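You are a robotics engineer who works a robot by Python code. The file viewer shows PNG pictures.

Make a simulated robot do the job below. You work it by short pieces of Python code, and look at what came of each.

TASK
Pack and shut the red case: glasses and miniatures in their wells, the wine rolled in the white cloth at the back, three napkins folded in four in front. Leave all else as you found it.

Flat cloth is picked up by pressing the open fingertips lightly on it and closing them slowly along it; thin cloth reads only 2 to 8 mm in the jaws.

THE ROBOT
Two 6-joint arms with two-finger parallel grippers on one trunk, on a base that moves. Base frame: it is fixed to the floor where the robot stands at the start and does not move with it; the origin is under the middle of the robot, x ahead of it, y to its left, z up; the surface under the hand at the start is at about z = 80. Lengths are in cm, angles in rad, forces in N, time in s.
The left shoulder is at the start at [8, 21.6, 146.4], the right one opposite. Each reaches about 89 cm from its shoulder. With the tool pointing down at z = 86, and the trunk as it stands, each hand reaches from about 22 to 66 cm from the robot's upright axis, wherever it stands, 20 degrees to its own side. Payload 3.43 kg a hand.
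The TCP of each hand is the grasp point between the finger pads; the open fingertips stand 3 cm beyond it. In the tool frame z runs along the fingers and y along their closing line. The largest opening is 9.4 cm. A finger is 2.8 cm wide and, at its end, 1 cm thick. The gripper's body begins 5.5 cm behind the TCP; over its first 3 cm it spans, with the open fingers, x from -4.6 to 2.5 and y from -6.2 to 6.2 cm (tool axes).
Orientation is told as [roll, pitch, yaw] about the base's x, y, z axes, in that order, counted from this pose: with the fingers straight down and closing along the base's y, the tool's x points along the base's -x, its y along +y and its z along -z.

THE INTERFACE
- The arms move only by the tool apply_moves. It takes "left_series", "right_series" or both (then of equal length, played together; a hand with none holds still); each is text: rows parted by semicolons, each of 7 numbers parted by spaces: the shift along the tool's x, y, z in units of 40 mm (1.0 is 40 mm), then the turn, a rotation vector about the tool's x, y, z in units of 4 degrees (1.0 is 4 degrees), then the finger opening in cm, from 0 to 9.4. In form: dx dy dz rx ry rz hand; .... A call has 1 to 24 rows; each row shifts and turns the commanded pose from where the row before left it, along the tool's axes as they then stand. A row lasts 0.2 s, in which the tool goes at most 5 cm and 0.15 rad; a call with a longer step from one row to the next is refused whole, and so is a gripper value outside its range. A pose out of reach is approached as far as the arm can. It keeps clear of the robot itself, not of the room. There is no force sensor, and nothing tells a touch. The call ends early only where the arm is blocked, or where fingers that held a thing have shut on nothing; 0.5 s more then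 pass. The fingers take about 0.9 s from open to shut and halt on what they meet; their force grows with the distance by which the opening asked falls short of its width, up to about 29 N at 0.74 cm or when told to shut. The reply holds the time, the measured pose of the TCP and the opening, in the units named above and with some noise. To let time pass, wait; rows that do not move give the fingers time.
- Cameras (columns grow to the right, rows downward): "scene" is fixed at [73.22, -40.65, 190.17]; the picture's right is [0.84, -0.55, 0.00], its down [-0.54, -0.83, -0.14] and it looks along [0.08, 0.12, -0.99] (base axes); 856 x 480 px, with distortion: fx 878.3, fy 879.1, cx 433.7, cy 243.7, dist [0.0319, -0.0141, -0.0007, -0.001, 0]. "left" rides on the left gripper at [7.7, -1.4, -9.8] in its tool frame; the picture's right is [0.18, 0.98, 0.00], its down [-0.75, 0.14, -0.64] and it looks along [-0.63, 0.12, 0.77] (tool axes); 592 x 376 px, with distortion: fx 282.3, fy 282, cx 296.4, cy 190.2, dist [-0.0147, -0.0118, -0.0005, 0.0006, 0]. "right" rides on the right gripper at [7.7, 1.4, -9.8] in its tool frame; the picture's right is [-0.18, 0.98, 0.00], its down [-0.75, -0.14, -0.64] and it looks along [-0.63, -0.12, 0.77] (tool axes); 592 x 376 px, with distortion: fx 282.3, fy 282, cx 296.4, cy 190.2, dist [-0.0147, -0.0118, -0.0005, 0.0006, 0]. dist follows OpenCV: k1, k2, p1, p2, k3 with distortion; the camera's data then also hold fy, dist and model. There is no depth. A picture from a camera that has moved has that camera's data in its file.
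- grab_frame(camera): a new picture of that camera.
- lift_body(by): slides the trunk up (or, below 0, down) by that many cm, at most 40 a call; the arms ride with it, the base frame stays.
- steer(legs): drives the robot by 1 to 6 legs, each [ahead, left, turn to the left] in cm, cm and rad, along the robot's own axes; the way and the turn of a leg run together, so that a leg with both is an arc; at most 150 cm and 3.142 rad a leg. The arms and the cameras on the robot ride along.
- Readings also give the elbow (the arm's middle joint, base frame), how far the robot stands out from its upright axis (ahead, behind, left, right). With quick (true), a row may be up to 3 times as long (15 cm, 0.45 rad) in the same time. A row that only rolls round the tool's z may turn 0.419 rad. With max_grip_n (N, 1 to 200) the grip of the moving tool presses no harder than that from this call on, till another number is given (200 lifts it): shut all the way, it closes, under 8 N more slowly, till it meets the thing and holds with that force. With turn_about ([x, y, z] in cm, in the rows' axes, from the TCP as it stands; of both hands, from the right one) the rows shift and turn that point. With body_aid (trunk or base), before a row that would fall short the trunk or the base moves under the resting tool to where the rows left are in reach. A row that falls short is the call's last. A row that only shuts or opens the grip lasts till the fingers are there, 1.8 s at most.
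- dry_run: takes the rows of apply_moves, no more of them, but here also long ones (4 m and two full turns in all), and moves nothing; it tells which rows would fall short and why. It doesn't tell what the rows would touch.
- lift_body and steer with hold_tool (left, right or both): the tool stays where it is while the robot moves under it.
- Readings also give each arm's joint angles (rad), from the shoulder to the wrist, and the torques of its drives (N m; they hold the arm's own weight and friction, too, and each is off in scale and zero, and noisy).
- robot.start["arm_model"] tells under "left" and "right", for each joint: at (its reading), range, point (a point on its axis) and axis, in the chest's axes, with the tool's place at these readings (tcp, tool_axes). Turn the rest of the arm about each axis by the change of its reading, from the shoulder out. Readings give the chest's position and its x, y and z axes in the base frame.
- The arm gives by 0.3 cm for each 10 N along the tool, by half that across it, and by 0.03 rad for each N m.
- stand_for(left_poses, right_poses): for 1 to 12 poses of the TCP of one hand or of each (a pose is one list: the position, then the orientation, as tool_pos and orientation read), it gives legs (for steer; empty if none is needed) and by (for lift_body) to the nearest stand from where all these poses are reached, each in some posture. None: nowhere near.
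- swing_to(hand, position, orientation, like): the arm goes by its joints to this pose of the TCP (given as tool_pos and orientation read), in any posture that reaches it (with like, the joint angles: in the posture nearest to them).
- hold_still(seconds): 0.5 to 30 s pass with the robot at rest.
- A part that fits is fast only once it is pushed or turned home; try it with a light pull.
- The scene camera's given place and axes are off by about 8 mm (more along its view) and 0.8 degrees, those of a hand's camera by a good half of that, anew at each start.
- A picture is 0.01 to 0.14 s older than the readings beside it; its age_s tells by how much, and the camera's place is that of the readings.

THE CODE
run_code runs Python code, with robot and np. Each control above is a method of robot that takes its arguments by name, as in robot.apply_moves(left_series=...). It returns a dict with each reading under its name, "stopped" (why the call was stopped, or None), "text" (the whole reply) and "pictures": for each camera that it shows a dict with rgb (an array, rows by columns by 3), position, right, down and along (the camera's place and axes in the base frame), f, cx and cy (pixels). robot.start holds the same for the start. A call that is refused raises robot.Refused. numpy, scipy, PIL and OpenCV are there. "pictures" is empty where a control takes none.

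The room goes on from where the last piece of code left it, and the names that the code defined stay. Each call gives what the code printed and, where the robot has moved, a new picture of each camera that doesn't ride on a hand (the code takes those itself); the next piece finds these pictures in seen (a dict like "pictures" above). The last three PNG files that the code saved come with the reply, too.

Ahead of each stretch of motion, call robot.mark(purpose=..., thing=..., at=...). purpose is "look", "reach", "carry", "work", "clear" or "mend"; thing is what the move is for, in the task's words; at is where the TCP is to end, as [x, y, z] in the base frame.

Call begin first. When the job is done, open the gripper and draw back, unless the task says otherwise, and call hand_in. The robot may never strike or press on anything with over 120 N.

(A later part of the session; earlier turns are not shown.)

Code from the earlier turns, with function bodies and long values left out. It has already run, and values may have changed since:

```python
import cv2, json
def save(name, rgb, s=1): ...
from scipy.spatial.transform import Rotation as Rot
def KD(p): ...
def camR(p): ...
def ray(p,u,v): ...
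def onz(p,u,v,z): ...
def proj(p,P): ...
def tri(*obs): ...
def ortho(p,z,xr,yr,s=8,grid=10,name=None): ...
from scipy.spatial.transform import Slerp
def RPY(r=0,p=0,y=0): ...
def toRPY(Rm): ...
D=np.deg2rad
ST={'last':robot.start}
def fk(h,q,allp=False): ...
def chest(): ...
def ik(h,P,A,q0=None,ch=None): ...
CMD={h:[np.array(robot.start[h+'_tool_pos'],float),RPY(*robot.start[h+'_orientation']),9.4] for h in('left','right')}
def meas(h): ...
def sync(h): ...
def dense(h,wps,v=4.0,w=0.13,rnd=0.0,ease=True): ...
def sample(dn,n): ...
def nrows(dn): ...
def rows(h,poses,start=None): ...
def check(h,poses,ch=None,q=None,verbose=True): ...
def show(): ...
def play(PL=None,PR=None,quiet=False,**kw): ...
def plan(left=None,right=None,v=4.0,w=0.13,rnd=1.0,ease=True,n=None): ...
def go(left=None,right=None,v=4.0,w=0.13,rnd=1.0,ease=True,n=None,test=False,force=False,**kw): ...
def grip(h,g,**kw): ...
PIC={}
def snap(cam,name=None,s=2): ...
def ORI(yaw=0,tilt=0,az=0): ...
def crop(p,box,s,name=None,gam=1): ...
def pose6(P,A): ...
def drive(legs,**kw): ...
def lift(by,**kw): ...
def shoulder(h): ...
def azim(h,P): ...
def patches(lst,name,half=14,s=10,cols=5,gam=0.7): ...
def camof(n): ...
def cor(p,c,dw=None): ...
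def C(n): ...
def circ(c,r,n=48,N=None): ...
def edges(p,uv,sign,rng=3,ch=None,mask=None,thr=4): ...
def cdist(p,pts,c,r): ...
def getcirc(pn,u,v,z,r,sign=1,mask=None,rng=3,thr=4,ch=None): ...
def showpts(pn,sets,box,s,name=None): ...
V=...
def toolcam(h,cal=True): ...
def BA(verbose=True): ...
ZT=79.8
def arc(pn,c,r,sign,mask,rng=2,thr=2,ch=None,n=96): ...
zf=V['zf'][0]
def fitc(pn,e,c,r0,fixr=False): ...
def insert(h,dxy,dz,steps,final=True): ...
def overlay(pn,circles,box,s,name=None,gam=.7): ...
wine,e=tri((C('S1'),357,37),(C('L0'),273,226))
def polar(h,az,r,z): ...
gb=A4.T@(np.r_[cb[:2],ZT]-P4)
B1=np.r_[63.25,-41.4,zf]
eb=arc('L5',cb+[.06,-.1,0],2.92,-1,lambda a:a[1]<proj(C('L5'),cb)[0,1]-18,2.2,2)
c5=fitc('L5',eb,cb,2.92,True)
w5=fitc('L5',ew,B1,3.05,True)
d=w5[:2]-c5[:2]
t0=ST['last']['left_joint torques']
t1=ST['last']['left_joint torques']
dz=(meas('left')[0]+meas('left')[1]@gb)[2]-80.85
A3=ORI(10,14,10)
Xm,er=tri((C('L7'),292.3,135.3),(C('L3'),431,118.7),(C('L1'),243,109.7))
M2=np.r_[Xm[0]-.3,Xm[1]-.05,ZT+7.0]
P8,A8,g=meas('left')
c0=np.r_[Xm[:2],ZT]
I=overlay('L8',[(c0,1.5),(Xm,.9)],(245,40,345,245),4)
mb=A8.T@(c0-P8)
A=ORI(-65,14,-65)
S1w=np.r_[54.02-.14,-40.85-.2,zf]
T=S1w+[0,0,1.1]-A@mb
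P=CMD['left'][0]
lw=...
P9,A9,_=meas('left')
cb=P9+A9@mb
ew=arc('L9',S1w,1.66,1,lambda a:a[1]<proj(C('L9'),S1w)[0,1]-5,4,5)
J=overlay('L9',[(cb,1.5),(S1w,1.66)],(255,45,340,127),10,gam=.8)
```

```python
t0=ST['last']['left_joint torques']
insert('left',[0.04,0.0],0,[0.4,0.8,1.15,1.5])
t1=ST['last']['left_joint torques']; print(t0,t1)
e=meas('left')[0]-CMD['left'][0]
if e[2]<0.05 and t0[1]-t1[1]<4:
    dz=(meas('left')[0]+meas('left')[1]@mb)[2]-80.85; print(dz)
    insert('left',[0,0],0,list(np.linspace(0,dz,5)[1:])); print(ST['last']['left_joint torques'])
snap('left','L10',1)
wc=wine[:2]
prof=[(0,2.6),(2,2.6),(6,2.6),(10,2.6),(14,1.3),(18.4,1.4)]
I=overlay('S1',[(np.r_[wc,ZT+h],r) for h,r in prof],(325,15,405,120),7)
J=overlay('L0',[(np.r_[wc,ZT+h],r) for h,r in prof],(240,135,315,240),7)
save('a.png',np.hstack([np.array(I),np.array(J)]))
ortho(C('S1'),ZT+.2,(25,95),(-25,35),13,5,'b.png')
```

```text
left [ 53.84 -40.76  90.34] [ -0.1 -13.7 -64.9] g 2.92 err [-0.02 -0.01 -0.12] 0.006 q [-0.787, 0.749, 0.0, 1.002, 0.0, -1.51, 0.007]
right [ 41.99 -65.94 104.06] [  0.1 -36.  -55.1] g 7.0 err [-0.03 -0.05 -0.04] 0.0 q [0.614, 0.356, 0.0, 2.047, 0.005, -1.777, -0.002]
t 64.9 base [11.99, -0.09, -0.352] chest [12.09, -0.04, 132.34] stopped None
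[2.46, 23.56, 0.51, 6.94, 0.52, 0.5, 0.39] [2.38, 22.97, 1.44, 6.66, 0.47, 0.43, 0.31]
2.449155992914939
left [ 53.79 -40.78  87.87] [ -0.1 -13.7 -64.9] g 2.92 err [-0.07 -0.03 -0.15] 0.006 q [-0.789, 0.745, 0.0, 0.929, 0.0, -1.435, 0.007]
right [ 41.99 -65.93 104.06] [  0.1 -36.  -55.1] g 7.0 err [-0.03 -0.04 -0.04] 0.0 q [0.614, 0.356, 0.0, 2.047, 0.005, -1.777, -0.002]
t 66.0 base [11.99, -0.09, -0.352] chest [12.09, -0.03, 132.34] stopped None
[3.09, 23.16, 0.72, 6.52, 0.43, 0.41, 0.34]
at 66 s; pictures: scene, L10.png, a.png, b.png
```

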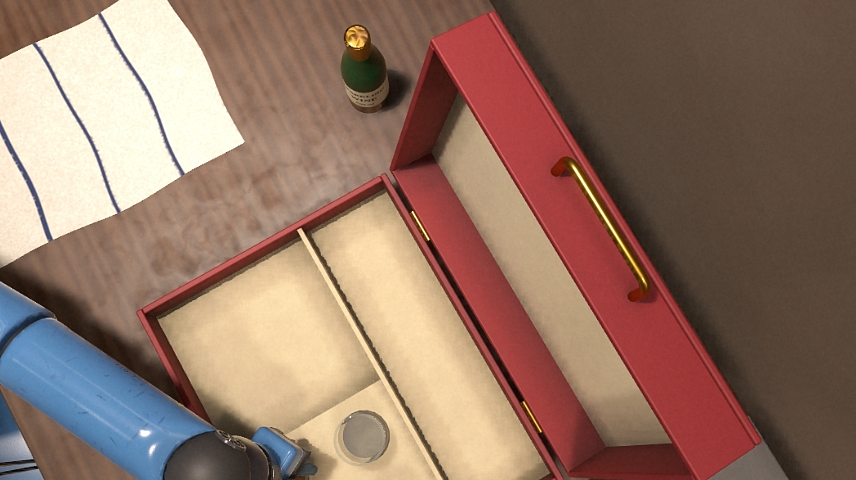

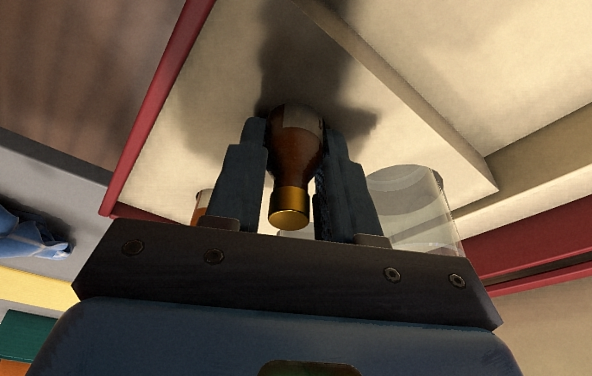

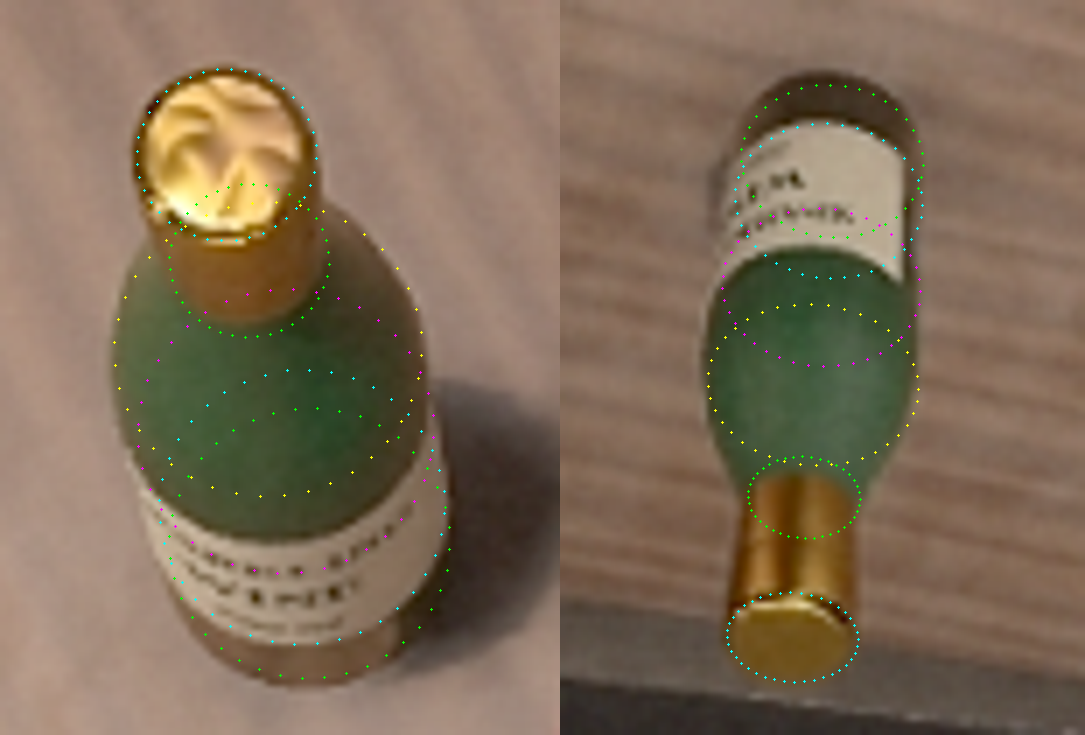

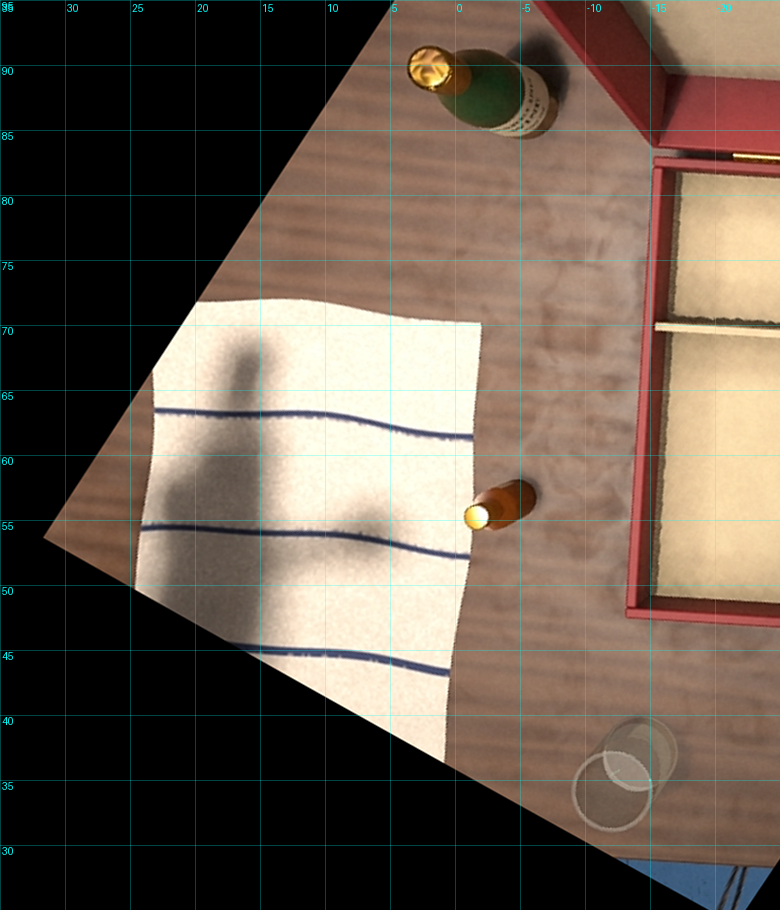

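```python
P,A,_=CMD['left']
robot.mark(purpose='clear',thing='miniature',at=(P+[0,0,7]).tolist())
grip('left',4.5,quiet=True)
azw=-16; Aw=ORI(azw,60,azw); dw=np.array([np.cos(D(azw)),np.sin(D(azw)),0])
Gw=np.array([86.95,-5.15,87.0])-1.3*dw
lw=[(P+[-.7,1.5,7.2],A,4.5),(polar('left',-48,57,97),ORI(-48,30,-48),7),(polar('left',-28,53,96),ORI(-26,50,-26),8.5),(Gw-Aw[:,2]*9,Aw,8.5)]
robot.mark(purpose='reach',thing='wine',at=Gw.tolist())
go(left=lw,v=4.4,rnd=.8)
snap('left','L11',2)
overlay('L11',[(np.r_[86.95,-5.15,ZT+h],r) for h,r in [(0,2.65),(5,2.65),(10,2.65),(14,1.3)]],(200,0,400,240),4,'a.png')
```

```text
left [78.22 -2.63 91.51] [  0.4 -59.8 -16.6] g 8.62 err [0.01 0.01 0.01] 0.007 q [-0.066, 0.061, 0.0, 1.796, -0.159, -0.826, 0.173]
right [ 41.97 -65.92 104.07] [  0.1 -36.  -55.1] g 7.0 err [-0.05 -0.03 -0.03] 0.0 q [0.614, 0.356, 0.0, 2.047, 0.005, -1.777, -0.002]
t 70.2 base [11.99, -0.09, -0.352] chest [12.07, -0.01, 132.34] stopped None
at 70 s; pictures: scene, L11.png, a.png
```

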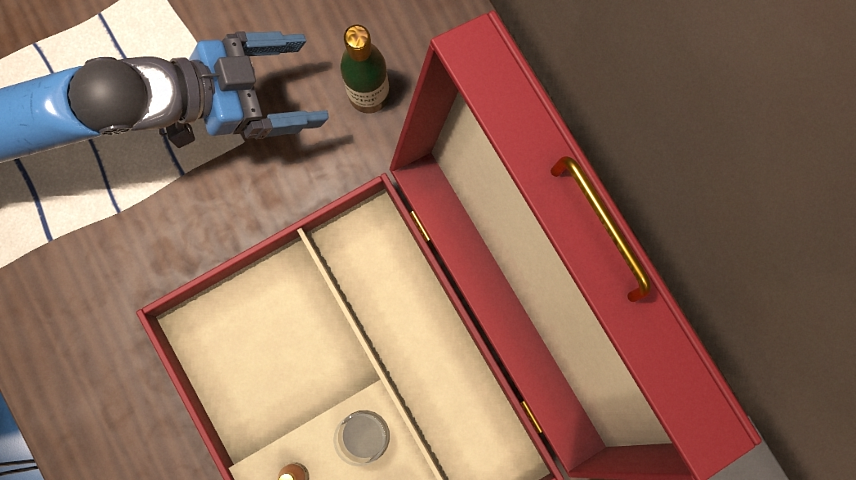

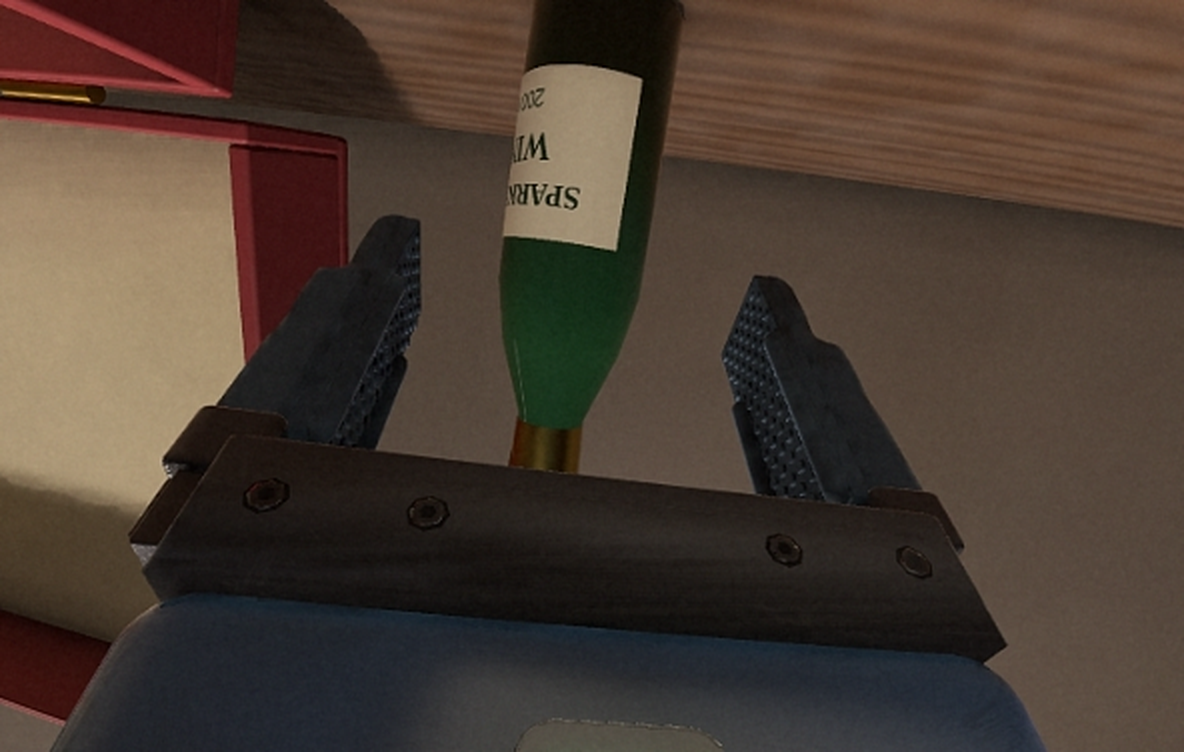

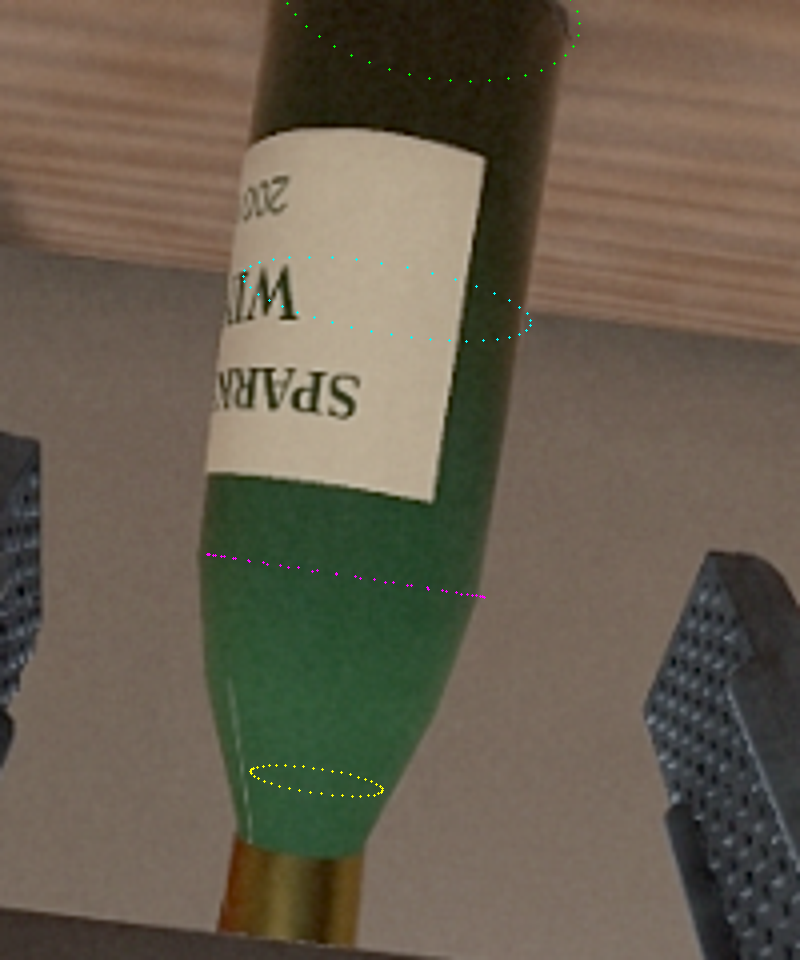

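```python
Wc=np.array([86.95,-5.15,ZT])-0.18*Aw[:,1]
Gw=Wc+[0,0,7.7]-1.3*dw
go(left=[(Gw,Aw,7.8)],v=3,quiet=True)
grip('left',0,max_grip_n=200)
Pw,Awm,_=meas('left'); wb=Awm.T@(Wc-Pw); wax=Awm.T@np.array([0,0,1.]); print(wb,wax)
C0=onz(C('R4'),466.3,49.6,ZT+.2); C3=onz(C('L1'),560,184,ZT+.2); C1=np.r_[V['xy_C1'],ZT+.2]; C2=np.r_[V['xy_C2'],ZT+.2]; print(C0,C1,C2,C3)
for nk in(85.5,-94.5):
    Al=ORI(nk,30,nk+180); b=Al@wax; cen=np.array([56.6,11.4,ZT+2.95]); T=cen-b*9.25-Al@wb
    q,e=ik('left',T,Al); print(nk,np.round(b,3),np.round(T,1),np.round(q,2),round(e,2))
```

```text
left [85.63 -4.94 87.43] [  0.4 -59.7 -16.2] g 5.7 err [-0.02  0.02 -0.07] 0.007 q [-0.051, 0.269, 0.0, 1.4, -0.182, -0.637, 0.206]
right [ 41.99 -65.91 104.07] [  0.1 -36.  -55.1] g 7.0 err [-0.03 -0.02 -0.03] 0.0 q [0.614, 0.356, 0.0, 2.047, 0.005, -1.777, -0.002]
t 72.5 base [11.99, -0.09, -0.352] chest [12.1, 0.0, 132.34] stopped None
[ 5.918489   -0.04801532  4.99466425] [-0.86341494  0.00353143 -0.50448208]
[33.86527677  0.93148091 80.        ] [70.10623207 -1.99442826 80.        ] [71.80300799 23.31266132 80.        ] [35.88167885 26.13841748 80.        ]
85.5 [0.075 0.997 0.005] [56.5  9.8 84.1] [ 0.43 -0.13  0.    2.    0.55 -1.91  1.59] 0.0
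-94.5 [-0.075 -0.997  0.005] [56.7 13.  84.1] [-0.12 -0.08  0.    1.95 -0.54 -2.01 -1.38] 0.34
at 73 s; pictures: scene
```

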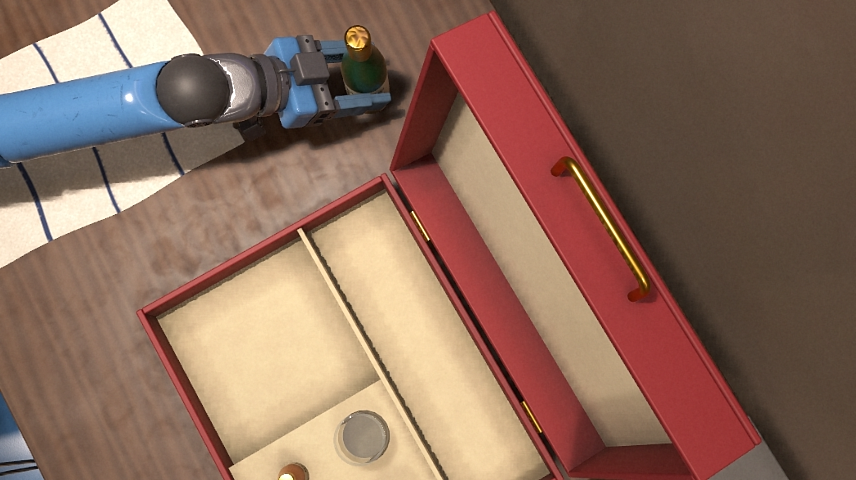

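```python
Al=ORI(85,30,265); b=Al@wax; cen=np.array([54.8,11.5,ZT+3.1]); T=cen-b*9.25-Al@wb
robot.mark(purpose='carry',thing='wine',at=T.tolist())
lift(8)
P,A,_=CMD['left']
mid=Slerp([0,1],Rot.from_matrix([A,Al]))
lw=[((76,-1,96),mid(.2).as_matrix(),0),((63,6,93.5),mid(.7).as_matrix(),0),(T+[1,0,4.5],Al,0),(T+[0,0,1.2],Al,0)]
go(left=lw,test=True)
go(left=lw,v=4,w=.125,rnd=1.0)
snap('left','L12',1)
```

```text
left [85.65 -4.91 95.34] [  0.4 -59.6 -16.2] g 5.7 err [0. 0. 0.] 0.0 q [-0.049, 0.269, 0.0, 1.4, -0.18, -0.639, 0.204]
right [ 42.07 -65.9  112.  ] [  0.1 -35.9 -55.1] g 7.0 err [0. 0. 0.] 0.0 q [0.614, 0.356, 0.0, 2.047, 0.003, -1.775, -0.002]
t 74.0 base [11.98, -0.09, -0.352] chest [12.15, -0.0, 140.3] stopped None
left 19 rows; end q [ 0.44 -0.19  0.    1.85  0.52 -1.74  1.46] max dq [0.06 0.06 0.   0.12 0.06 0.13 0.11]
left [54.6   9.92 85.35] [-0.5 30.1 84.3] g 5.7 err [-0.04  0.04 -0.07] 0.011 q [0.443, -0.195, 0.0, 1.854, 0.524, -1.733, 1.447]
right [ 42.05 -65.91 112.07] [  0.1 -36.  -55.1] g 7.0 err [-0.02 -0.01  0.07] 0.001 q [0.614, 0.358, 0.0, 2.047, 0.003, -1.777, -0.002]
t 78.5 base [11.99, -0.09, -0.352] chest [12.12, -0.0, 140.3] stopped None
at 78 s; pictures: scene, L12.png
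```

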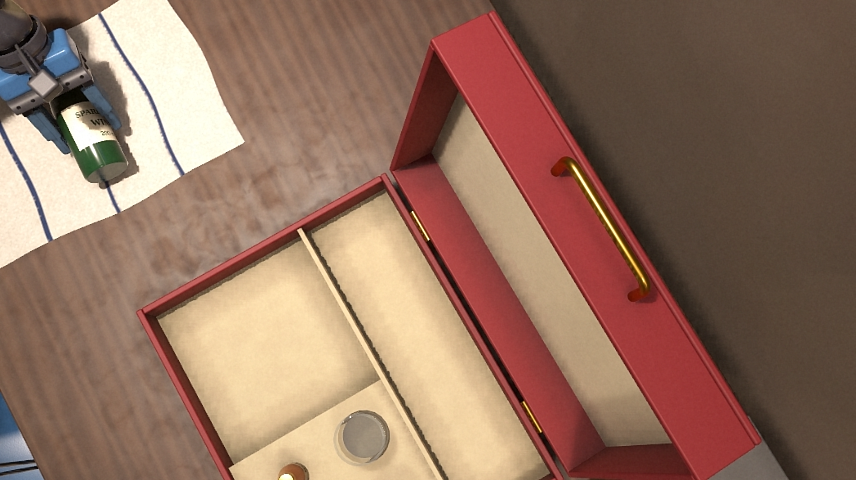

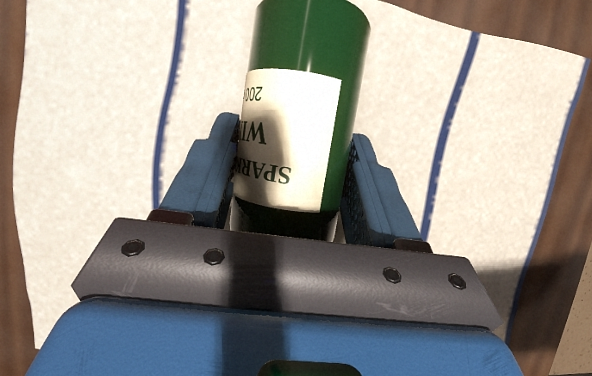

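```python
print(ST['last']['left_joint torques'])
insert('left',[0,0],0,[0.5,0.95,1.25]); print(ST['last']['left_joint torques'])
snap('left','L13',1)
```

```text
[1.67, 8.61, 0.5, 6.63, 1.41, 0.15, 0.26]
left [54.72  9.94 84.09] [-0.6 30.  84.3] g 5.7 err [ 0.08  0.06 -0.08] 0.011 q [0.443, -0.192, 0.0, 1.81, 0.52, -1.698, 1.428]
right [ 42.05 -65.9  112.07] [  0.1 -36.  -55.1] g 7.0 err [-0.02  0.    0.07] 0.001 q [0.614, 0.358, 0.0, 2.047, 0.003, -1.777, -0.002]
t 79.5 base [11.99, -0.09, -0.352] chest [12.12, 0.01, 140.3] stopped None
[1.89, 8.31, 1.0, 7.01, 1.5, 0.01, 0.29]
at 80 s; pictures: scene, L13.png
```

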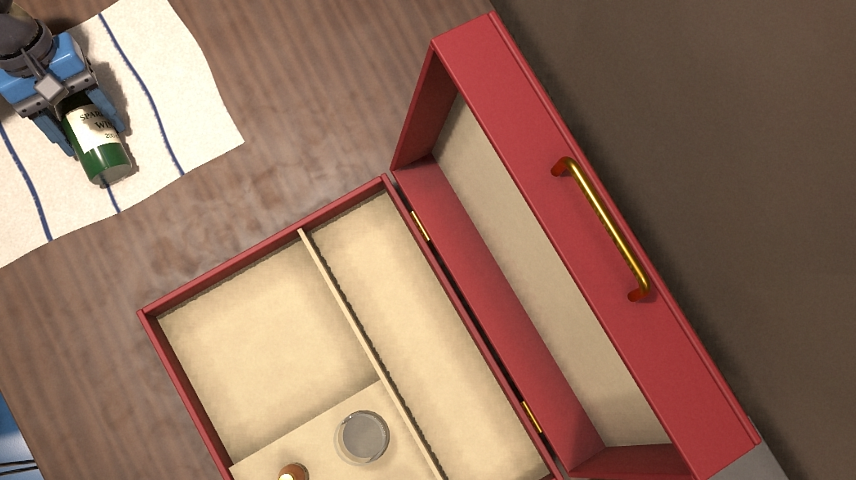

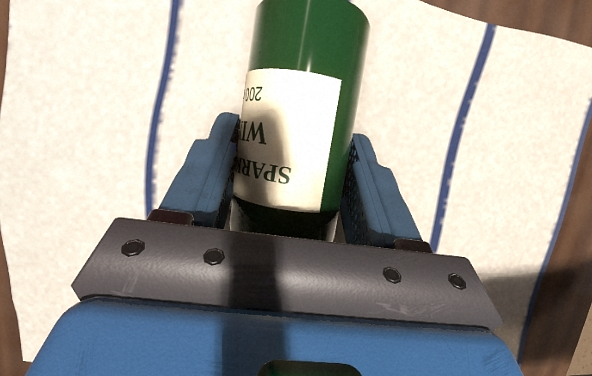

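```python
insert('left',[0,0],0,[0.15,0.27]); print(ST['last']['left_joint torques'])
P,A,_=meas('left'); print(P+A@wb, A@wax)
```

```text
left [54.69  9.93 83.8 ] [-0.5 30.  84.3] g 5.7 err [ 0.05  0.05 -0.1 ] 0.011 q [0.443, -0.192, 0.0, 1.801, 0.52, -1.691, 1.424]
right [ 42.05 -65.9  112.07] [  0.1 -36.  -55.1] g 7.0 err [-0.02  0.    0.07] 0.001 q [0.614, 0.358, 0.0, 2.047, 0.003, -1.777, -0.002]
t 80.2 base [11.99, -0.09, -0.352] chest [12.12, 0.01, 140.3] stopped None
[2.44, 8.26, 0.89, 7.29, 1.52, -0.04, 0.24]
[54.02300456  2.33554278 82.43734627] [0.09159499 0.99578506 0.0047404 ]
at 80 s; pictures: scene
```

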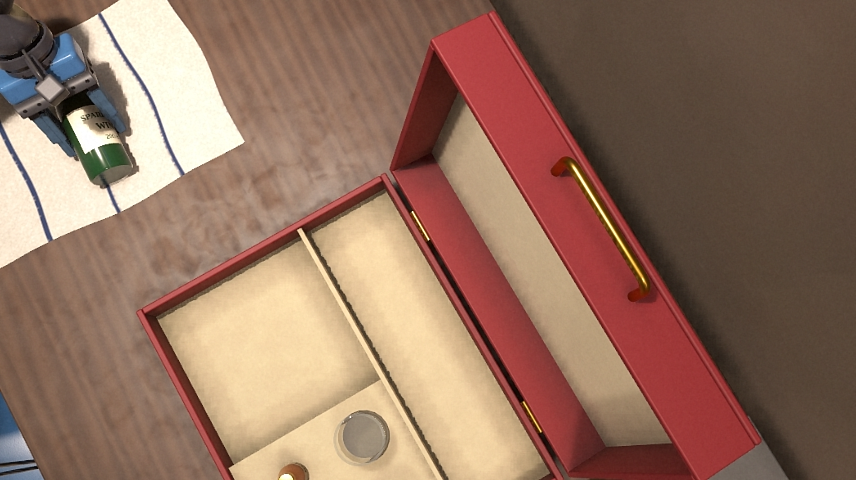

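```python
snap('left','L14',1)
insert('left',[0,0],0,[0.15,0.27]); print(ST['last']['left_joint torques'])
P,A,_=meas('left'); print(P+A@wb, A@wax)
snap('left','L15',1)
save('L15.png',np.hstack([np.array(crop(PIC[n],(190,0,420,240),3)) for n in('L12','L14','L15')]))
import os; os.remove('L14.png')
```

```text
left [54.69  9.94 83.75] [-0.6 30.1 84.3] g 5.7 err [0.05 0.06 0.12] 0.012 q [0.445, -0.19, 0.0, 1.798, 0.52, -1.688, 1.421]
right [ 42.01 -65.9  112.09] [  0.1 -36.  -55.1] g 7.0 err [-0.06  0.    0.09] 0.001 q [0.614, 0.358, 0.0, 2.047, 0.003, -1.777, -0.002]
t 80.9 base [11.99, -0.09, -0.352] chest [12.06, 0.01, 140.31] stopped None
[2.16, 7.11, 0.64, 6.02, 1.09, 0.1, 0.28]
[54.02784308  2.34374076 82.39505268] [0.09109308 0.99583538 0.00373324]
at 81 s; pictures: scene
```

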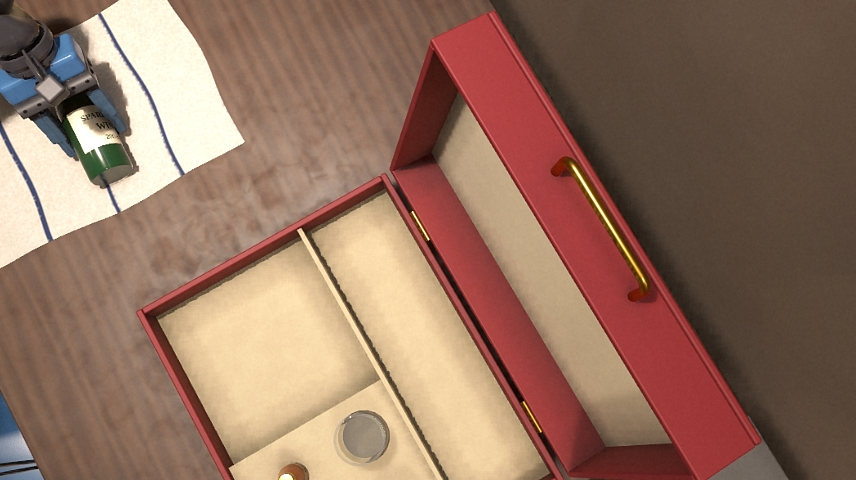

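```python
P,A,_=CMD['left']
robot.mark(purpose='clear',thing='wine',at=[66,10,99])
play([(P,A,5.75),(P,A,6.2),(P,A,7.0),(P,A,7.5)],quiet=True)
lw=[(P-A[:,2]*6,A,7.5),((66,9,99),ORI(0,14,-12),5.0)]
go(left=lw,v=4,w=.14,rnd=.8,quiet=True)
def goto(x,y,hd,**kw):
    bx,by,bh=ST['last']['robot x, y, heading']; dth=D(hd)-bh; m=bh+dth/2; d=np.array([x-bx,y-by]); k=1 if abs(dth)<1e-3 else (dth/2)/np.sin(dth/2)
    return drive([[float(k*(d[0]*np.cos(m)+d[1]*np.sin(m))),float(k*(-d[0]*np.sin(m)+d[1]*np.cos(m))),float(dth)]],**kw)
robot.mark(purpose='reach',thing='white cloth',at=[70,21,83])
goto(10.5,12,-4.5)
snap('left','L16',2); PIC['S16']=snap('scene')
```

```text
left [59.91 35.77 98.89] [ -3.3 -13.9  16.1] g 5.02 err [0. 0. 0.] 0.0 q [0.138, 0.07, 0.0, 2.084, 0.002, -1.906, 0.213]
right [ 57.3  -42.86 112.22] [  0.  -36.1 -39.2] g 7.0 err [0. 0. 0.] 0.0 q [0.614, 0.358, 0.0, 2.047, 0.003, -1.777, -0.002]
t 88.0 base [10.58, 11.92, -0.077] chest [10.55, 12.48, 140.3] stopped None
at 88 s; pictures: scene, L16.png
```

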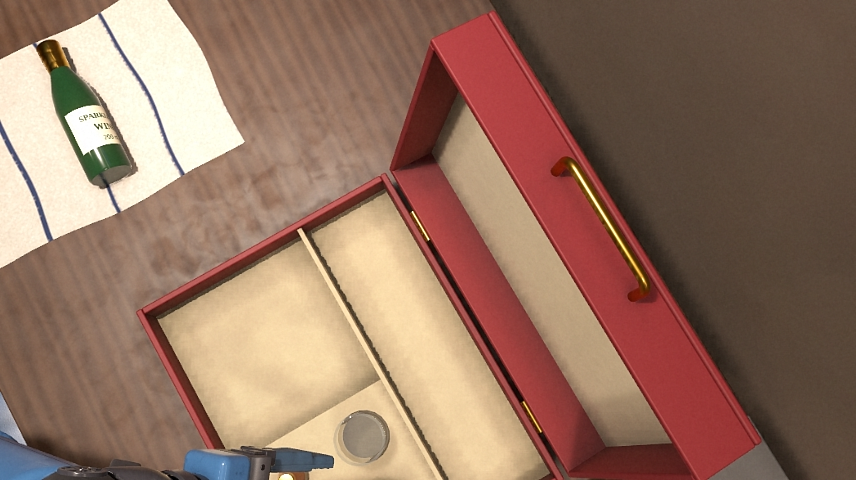

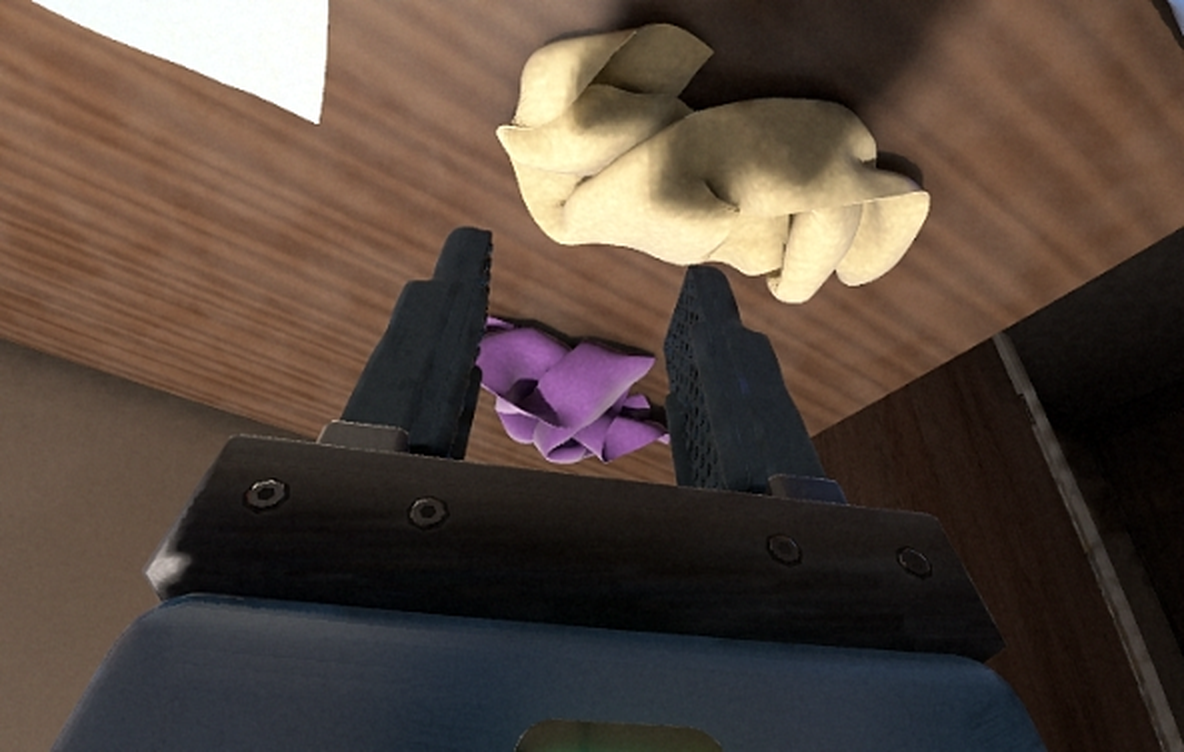

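```python
r=ST['last']; sway=np.array(r['chest position'][:2])-np.array(r['robot x, y, heading'][:2])-[.1,.1]
for h in CMD: CMD[h][0]=CMD[h][0]-np.r_[sway,0]
def drive(legs,**kw):
    r=robot.steer(legs=legs,**kw); ST['last']=r
    sway=np.array(r['chest position'][:2])-np.array(r['robot x, y, heading'][:2])-[.1,.1]
    for h in('left','right'):
        if kw.get('hold_tool') in (h,'both'): continue
        sync(h); CMD[h][0]=CMD[h][0]-np.r_[sway,0]
    show(); return r
uu=np.array([np.cos(D(-5)),np.sin(D(-5)),0]); vv=np.array([-uu[1],uu[0],0]); zz=np.array([0,0,1.])
OP=4.5
pR=np.array([70.2,0.4,0])-uu*(1.0+OP/2); pL=np.array([71.8,20.9,0])-uu*(1.0+OP/2)
AR=ORI(85); AL=ORI(-95)
robot.mark(purpose='reach',thing='white cloth',at=(pL+zz*82.8).tolist())
lw=[(pL+[-1,2,91],AL,OP),(pL+zz*86,AL,OP)]; rw=[((62,-20,104),ORI(25,22,0),OP),(pR+[-1,-1.5,92],AR,OP),(pR+zz*86,AR,OP)]
go(left=lw,right=rw,test=True)
go(left=lw,right=rw,w=.14)
snap('left','L17',1); snap('right','R17',1)
```

```text
left 20 rows; end q [-0.17  0.42  0.    1.2  -0.   -1.62 -1.41] max dq [0.02 0.02 0.   0.11 0.01 0.09 0.1 ]
right 20 rows; end q [-0.28  0.46  0.    1.14  0.   -1.59 -1.28] max dq [0.06 0.04 0.   0.14 0.02 0.11 0.08]
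left [68.47 21.61 85.91] [ -0.2   0.1 -94.9] g 4.42 err [-0.09  0.43 -0.09] 0.004 q [-0.157, 0.407, 0.0, 1.216, -0.002, -1.627, -1.422]
right [66.92  0.95 86.03] [-0.1 -0.2 85.1] g 4.4 err [-0.04  0.27  0.03] 0.004 q [-0.29, 0.452, 0.0, 1.147, 0.002, -1.595, -1.271]
t 92.9 base [10.59, 11.89, -0.079] chest [10.66, 12.19, 140.3] stopped None
at 93 s; pictures: scene, L17.png, R17.png
```

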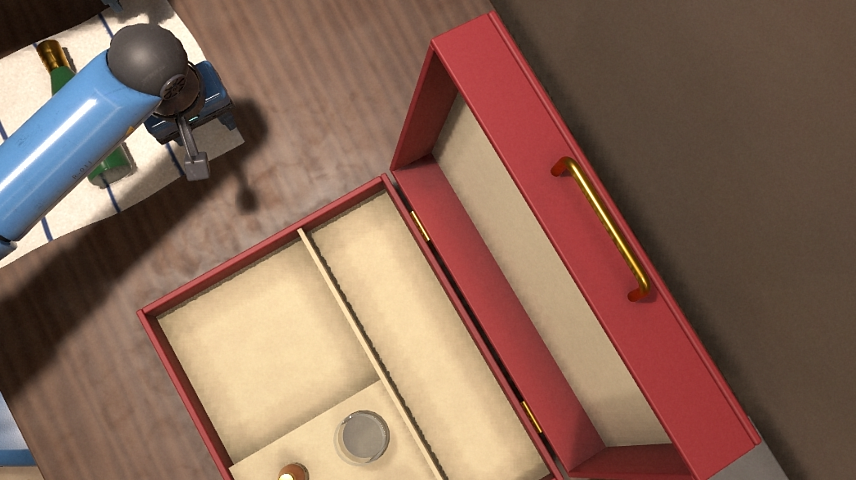

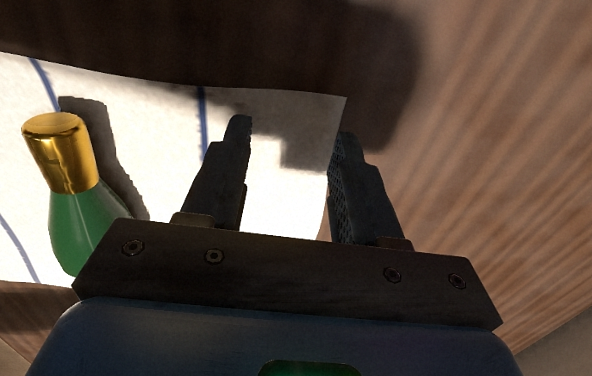

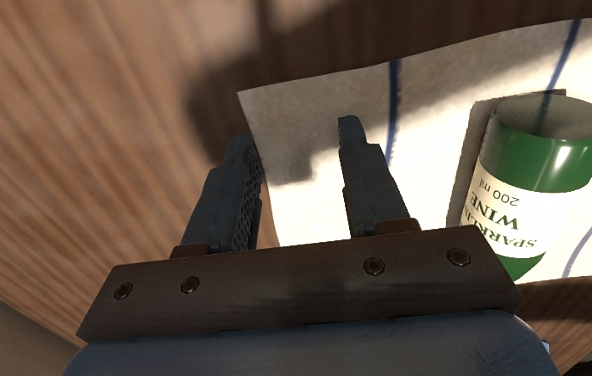

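```python
def resync():
    for h in CMD:
        CMD[h][0]=np.r_[meas(h)[0][:2],CMD[h][0][2]]
resync()
def corner(pn,u,v,w=4):
    g=cv2.cvtColor(PIC[pn]['rgb'],cv2.COLOR_RGB2GRAY); c=np.array([[[u,v]]],np.float32)
    cv2.cornerSubPix(g,c,(w,w),(-1,-1),(3,30,.01)); return c[0,0].astype(float)
a=corner('L17',347,97); b=corner('R17',237,92); print(a,b)
print(tri((C('L17'),*a),(C('L0'),448.3,110.3),(C('L1'),345.3,98.1)), onz(C('L17'),*a,79.9))
print(tri((C('R17'),*b),(C('S1'),244.3,142.2)), onz(C('R17'),*b,79.9))
cL=onz(C('L17'),*a,79.9); cR=onz(C('R17'),*b,79.9)
pR=cR*[1,1,0]+vv*2.2-uu*(1.0+OP/2); pL=cL*[1,1,0]-vv*2.2-uu*(1.0+OP/2)
def zerr(): return [round(float(meas(h)[0][2]-CMD[h][0][2]),2) for h in('left','right')],[ST['last'][h+'_joint torques'][1] for h in('left','right')]
print(zerr())
go(left=[(pL+zz*83.6,AL,OP),(pL+zz*82.8,AL,OP)],right=[(pR+zz*83.6,AR,OP),(pR+zz*82.7,AR,OP)],v=1.0,rnd=0)
print(zerr())
```

```text
[346.59118652  97.13893127] [236.42903137  91.7537384 ]
(array([71.61948165, 23.38841598, 79.80713439]), [0.16, 0.13, 0.19]) [71.43528162 23.41960208 79.9       ]
(array([70.10520157, -1.53884884, 78.82359531]), [0.08, 0.08]) [69.785813  -1.7861603 79.9      ]
([-0.09, 0.03], [17.04, 18.48])
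left [68.02 21.45 83.12] [  0.2   0.1 -94.9] g 4.42 err [ 0.01 -0.06  0.32] 0.005 q [-0.162, 0.405, 0.0, 1.124, -0.002, -1.529, -1.417]
right [66.75  0.72 83.12] [-0.2 -0.1 85.1] g 4.4 err [0.01 0.03 0.42] 0.004 q [-0.286, 0.468, 0.0, 1.026, 0.0, -1.492, -1.276]
t 94.3 base [10.59, 11.89, -0.079] chest [10.37, 12.19, 140.34] stopped None
([0.32, 0.42], [13.73, 15.81])
at 94 s; pictures: scene
```

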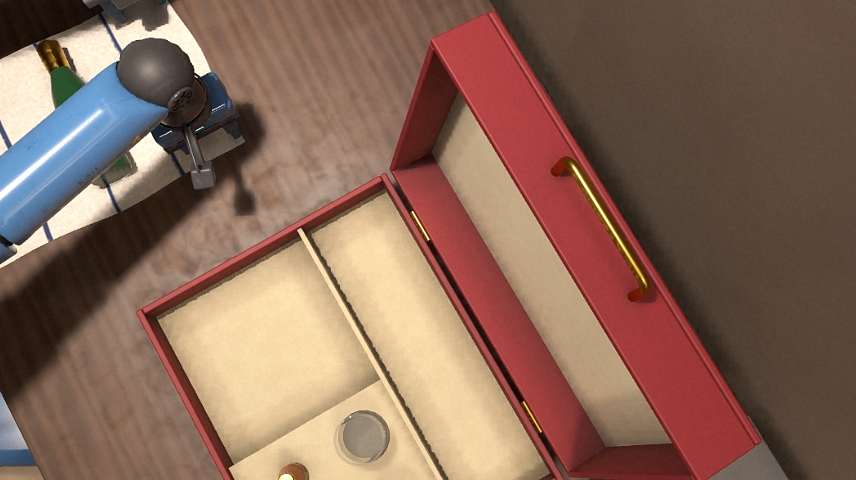

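```python
ZC=83.12
robot.mark(purpose='work',thing='white cloth',at=[52,22,89])
def pinchrows(h,op,shift,z=None,step=0.45):
    P,A,_=CMD[h]; n=int(np.ceil(op/step)); out=[]
    for i in range(1,n+1):
        p=P+np.array(shift)*i/n
        if z is not None: p=np.r_[p[:2],z]
        out.append((p,A,op*(1-i/n)))
    return out+[out[-1]]*2
play(pinchrows('left',OP,-uu*2.0,82.85),pinchrows('right',OP,-uu*2.0,82.75),max_grip_n=200)
PL,PR=CMD['left'][0],CMD['right'][0]
go(left=[(PL+zz*3.3-uu*.6,AL,0)],right=[(PR+zz*3.4-uu*.6,AR,0)],v=1.5)
snap('left','L18',1); snap('right','R18',1)
```

```text
left [66.07 21.56 83.12] [  0.1   0.3 -95.1] g 0.2 err [ 0.06 -0.13  0.27] 0.006 q [-0.173, 0.34, 0.0, 1.229, -0.005, -1.567, -1.412]
right [64.9   0.98 83.12] [-0.1 -0.1 85.2] g 0.78 err [0.15 0.12 0.37] 0.004 q [-0.298, 0.401, 0.0, 1.133, 0.002, -1.534, -1.264]
t 96.7 base [10.59, 11.89, -0.079] chest [10.52, 12.19, 140.31] stopped None
left [65.42 21.7  86.06] [ -0.3   0.3 -95.2] g 0.2 err [ 0.   -0.04 -0.09] 0.008 q [-0.173, 0.314, 0.0, 1.36, -0.005, -1.679, -1.412]
right [64.18  0.97 86.18] [ 0.3 -0.1 85.1] g 0.76 err [0.03 0.05 0.03] 0.006 q [-0.302, 0.372, 0.0, 1.279, 0.003, -1.655, -1.26]
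t 98.2 base [10.59, 11.89, -0.079] chest [10.65, 12.19, 140.3] stopped None
at 98 s; pictures: scene, L18.png, R18.png
```

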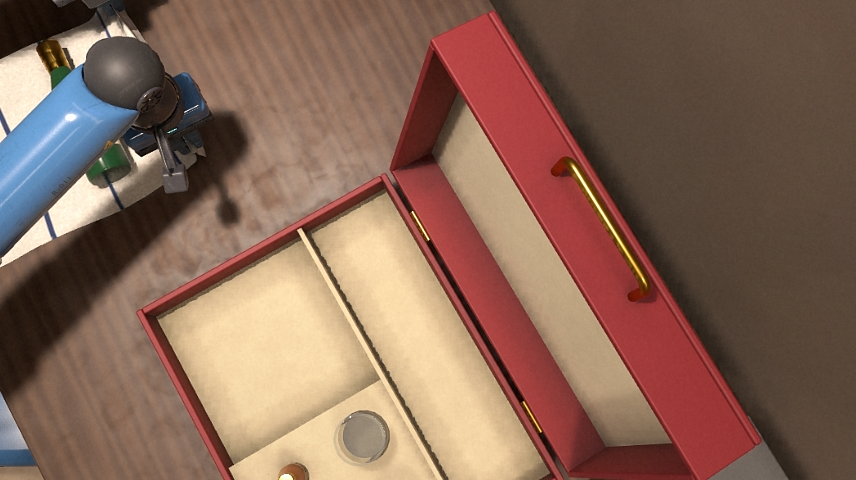

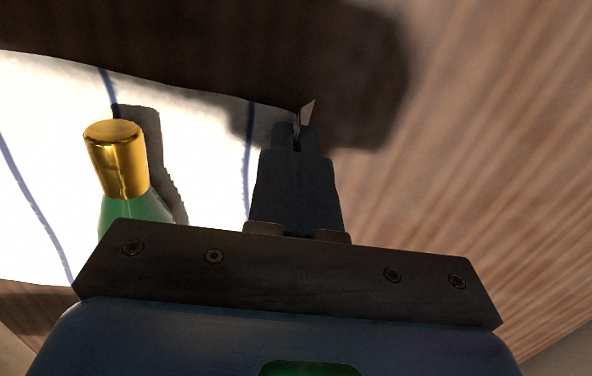

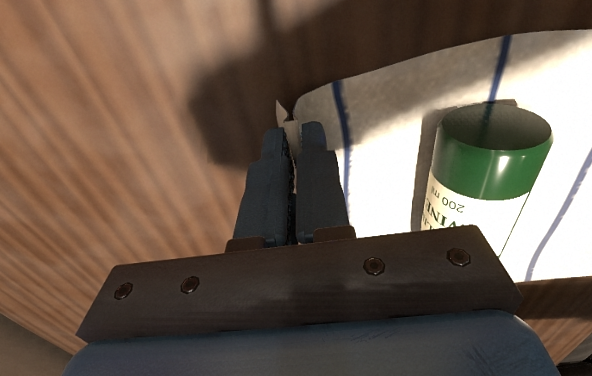

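```python
ZT=80.0
ax0=np.array([54.0,2.33,ZT+.1])
def tipw(h,v,u,z,tilt,g=0):
    A=ORI(85 if h=='right' else -95,tilt,-5); return (ax0+vv*v+uu*u+zz*z-3*A[:,2],A,g)
vL=(meas('left')[0]-ax0)@vv; vR=(meas('right')[0]-ax0)@vv; print(vL,vR,(meas('left')[0]-ax0)@uu,(meas('right')[0]-ax0)@uu)
path=[(7.6,6.4,4),(5.3,8.0,12),(2.7,8.7,20),(0.4,8.2,29),(-1.2,7.3,36),(-2.4,6.4,40)]
lw=[tipw('left',vL,*p) for p in path]; rw=[tipw('right',vR-.2,*p) for p in path]
go(left=lw,right=rw,v=1.8,w=.08,rnd=.4)
snap('left','L19',1); snap('right','R19',1)
```

```text
20.291609884215365 -0.46757932823361326 9.688336715185597 10.259793836710791
left [51.39 22.82 88.83] [ 39.7   0.2 -94.9] g 0.2 err [-0.07 -0.1   0.03] 0.006 q [-0.394, -0.428, 0.0, 2.077, -0.29, -1.014, -1.115]
right [49.61  2.12 88.82] [-40.   -0.4  84.9] g 0.76 err [-0.02  0.08  0.02] 0.007 q [-0.667, -0.337, 0.0, 2.012, -0.456, -1.138, -0.81]
t 101.1 base [10.59, 11.89, -0.079] chest [10.65, 12.19, 140.3] stopped None
at 101 s; pictures: scene, L19.png, R19.png
```

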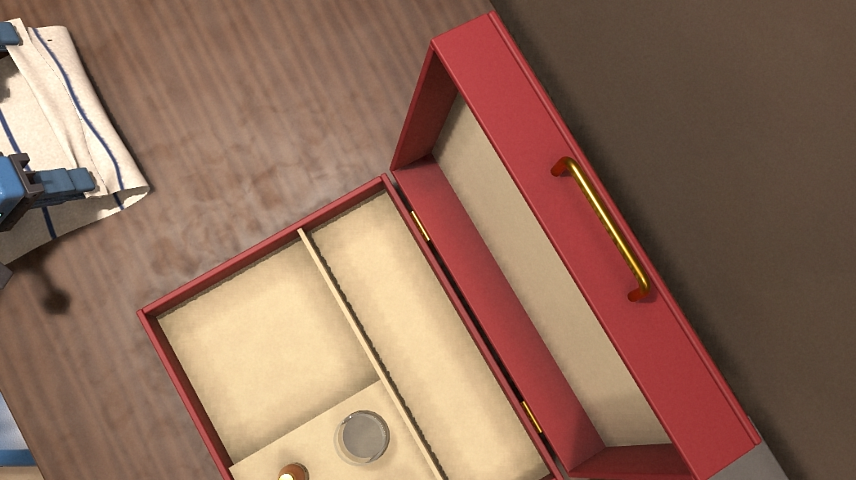

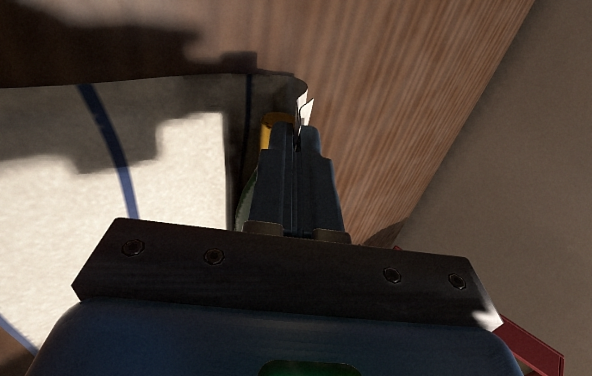

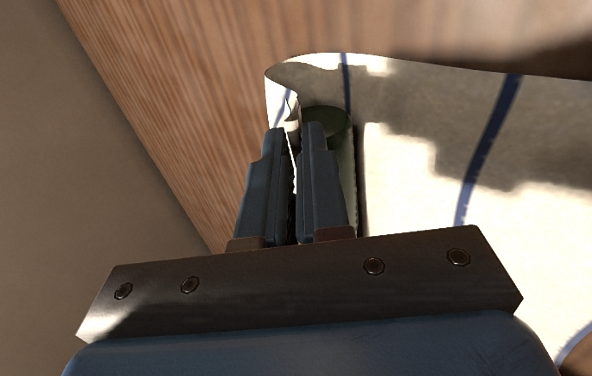

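```python
PIC['S19']=snap('scene')
ortho(C('S19'),85.5,(40,66),(-8,28),28,5,'a.png')
save('b.png',np.hstack([np.array(crop(PIC['L19'],(200,40,400,240),4,gam=.7)),np.array(crop(PIC['R19'],(200,40,400,240),4,gam=.7))]))
```

```text
at 101 s; pictures: a.png, b.png
```

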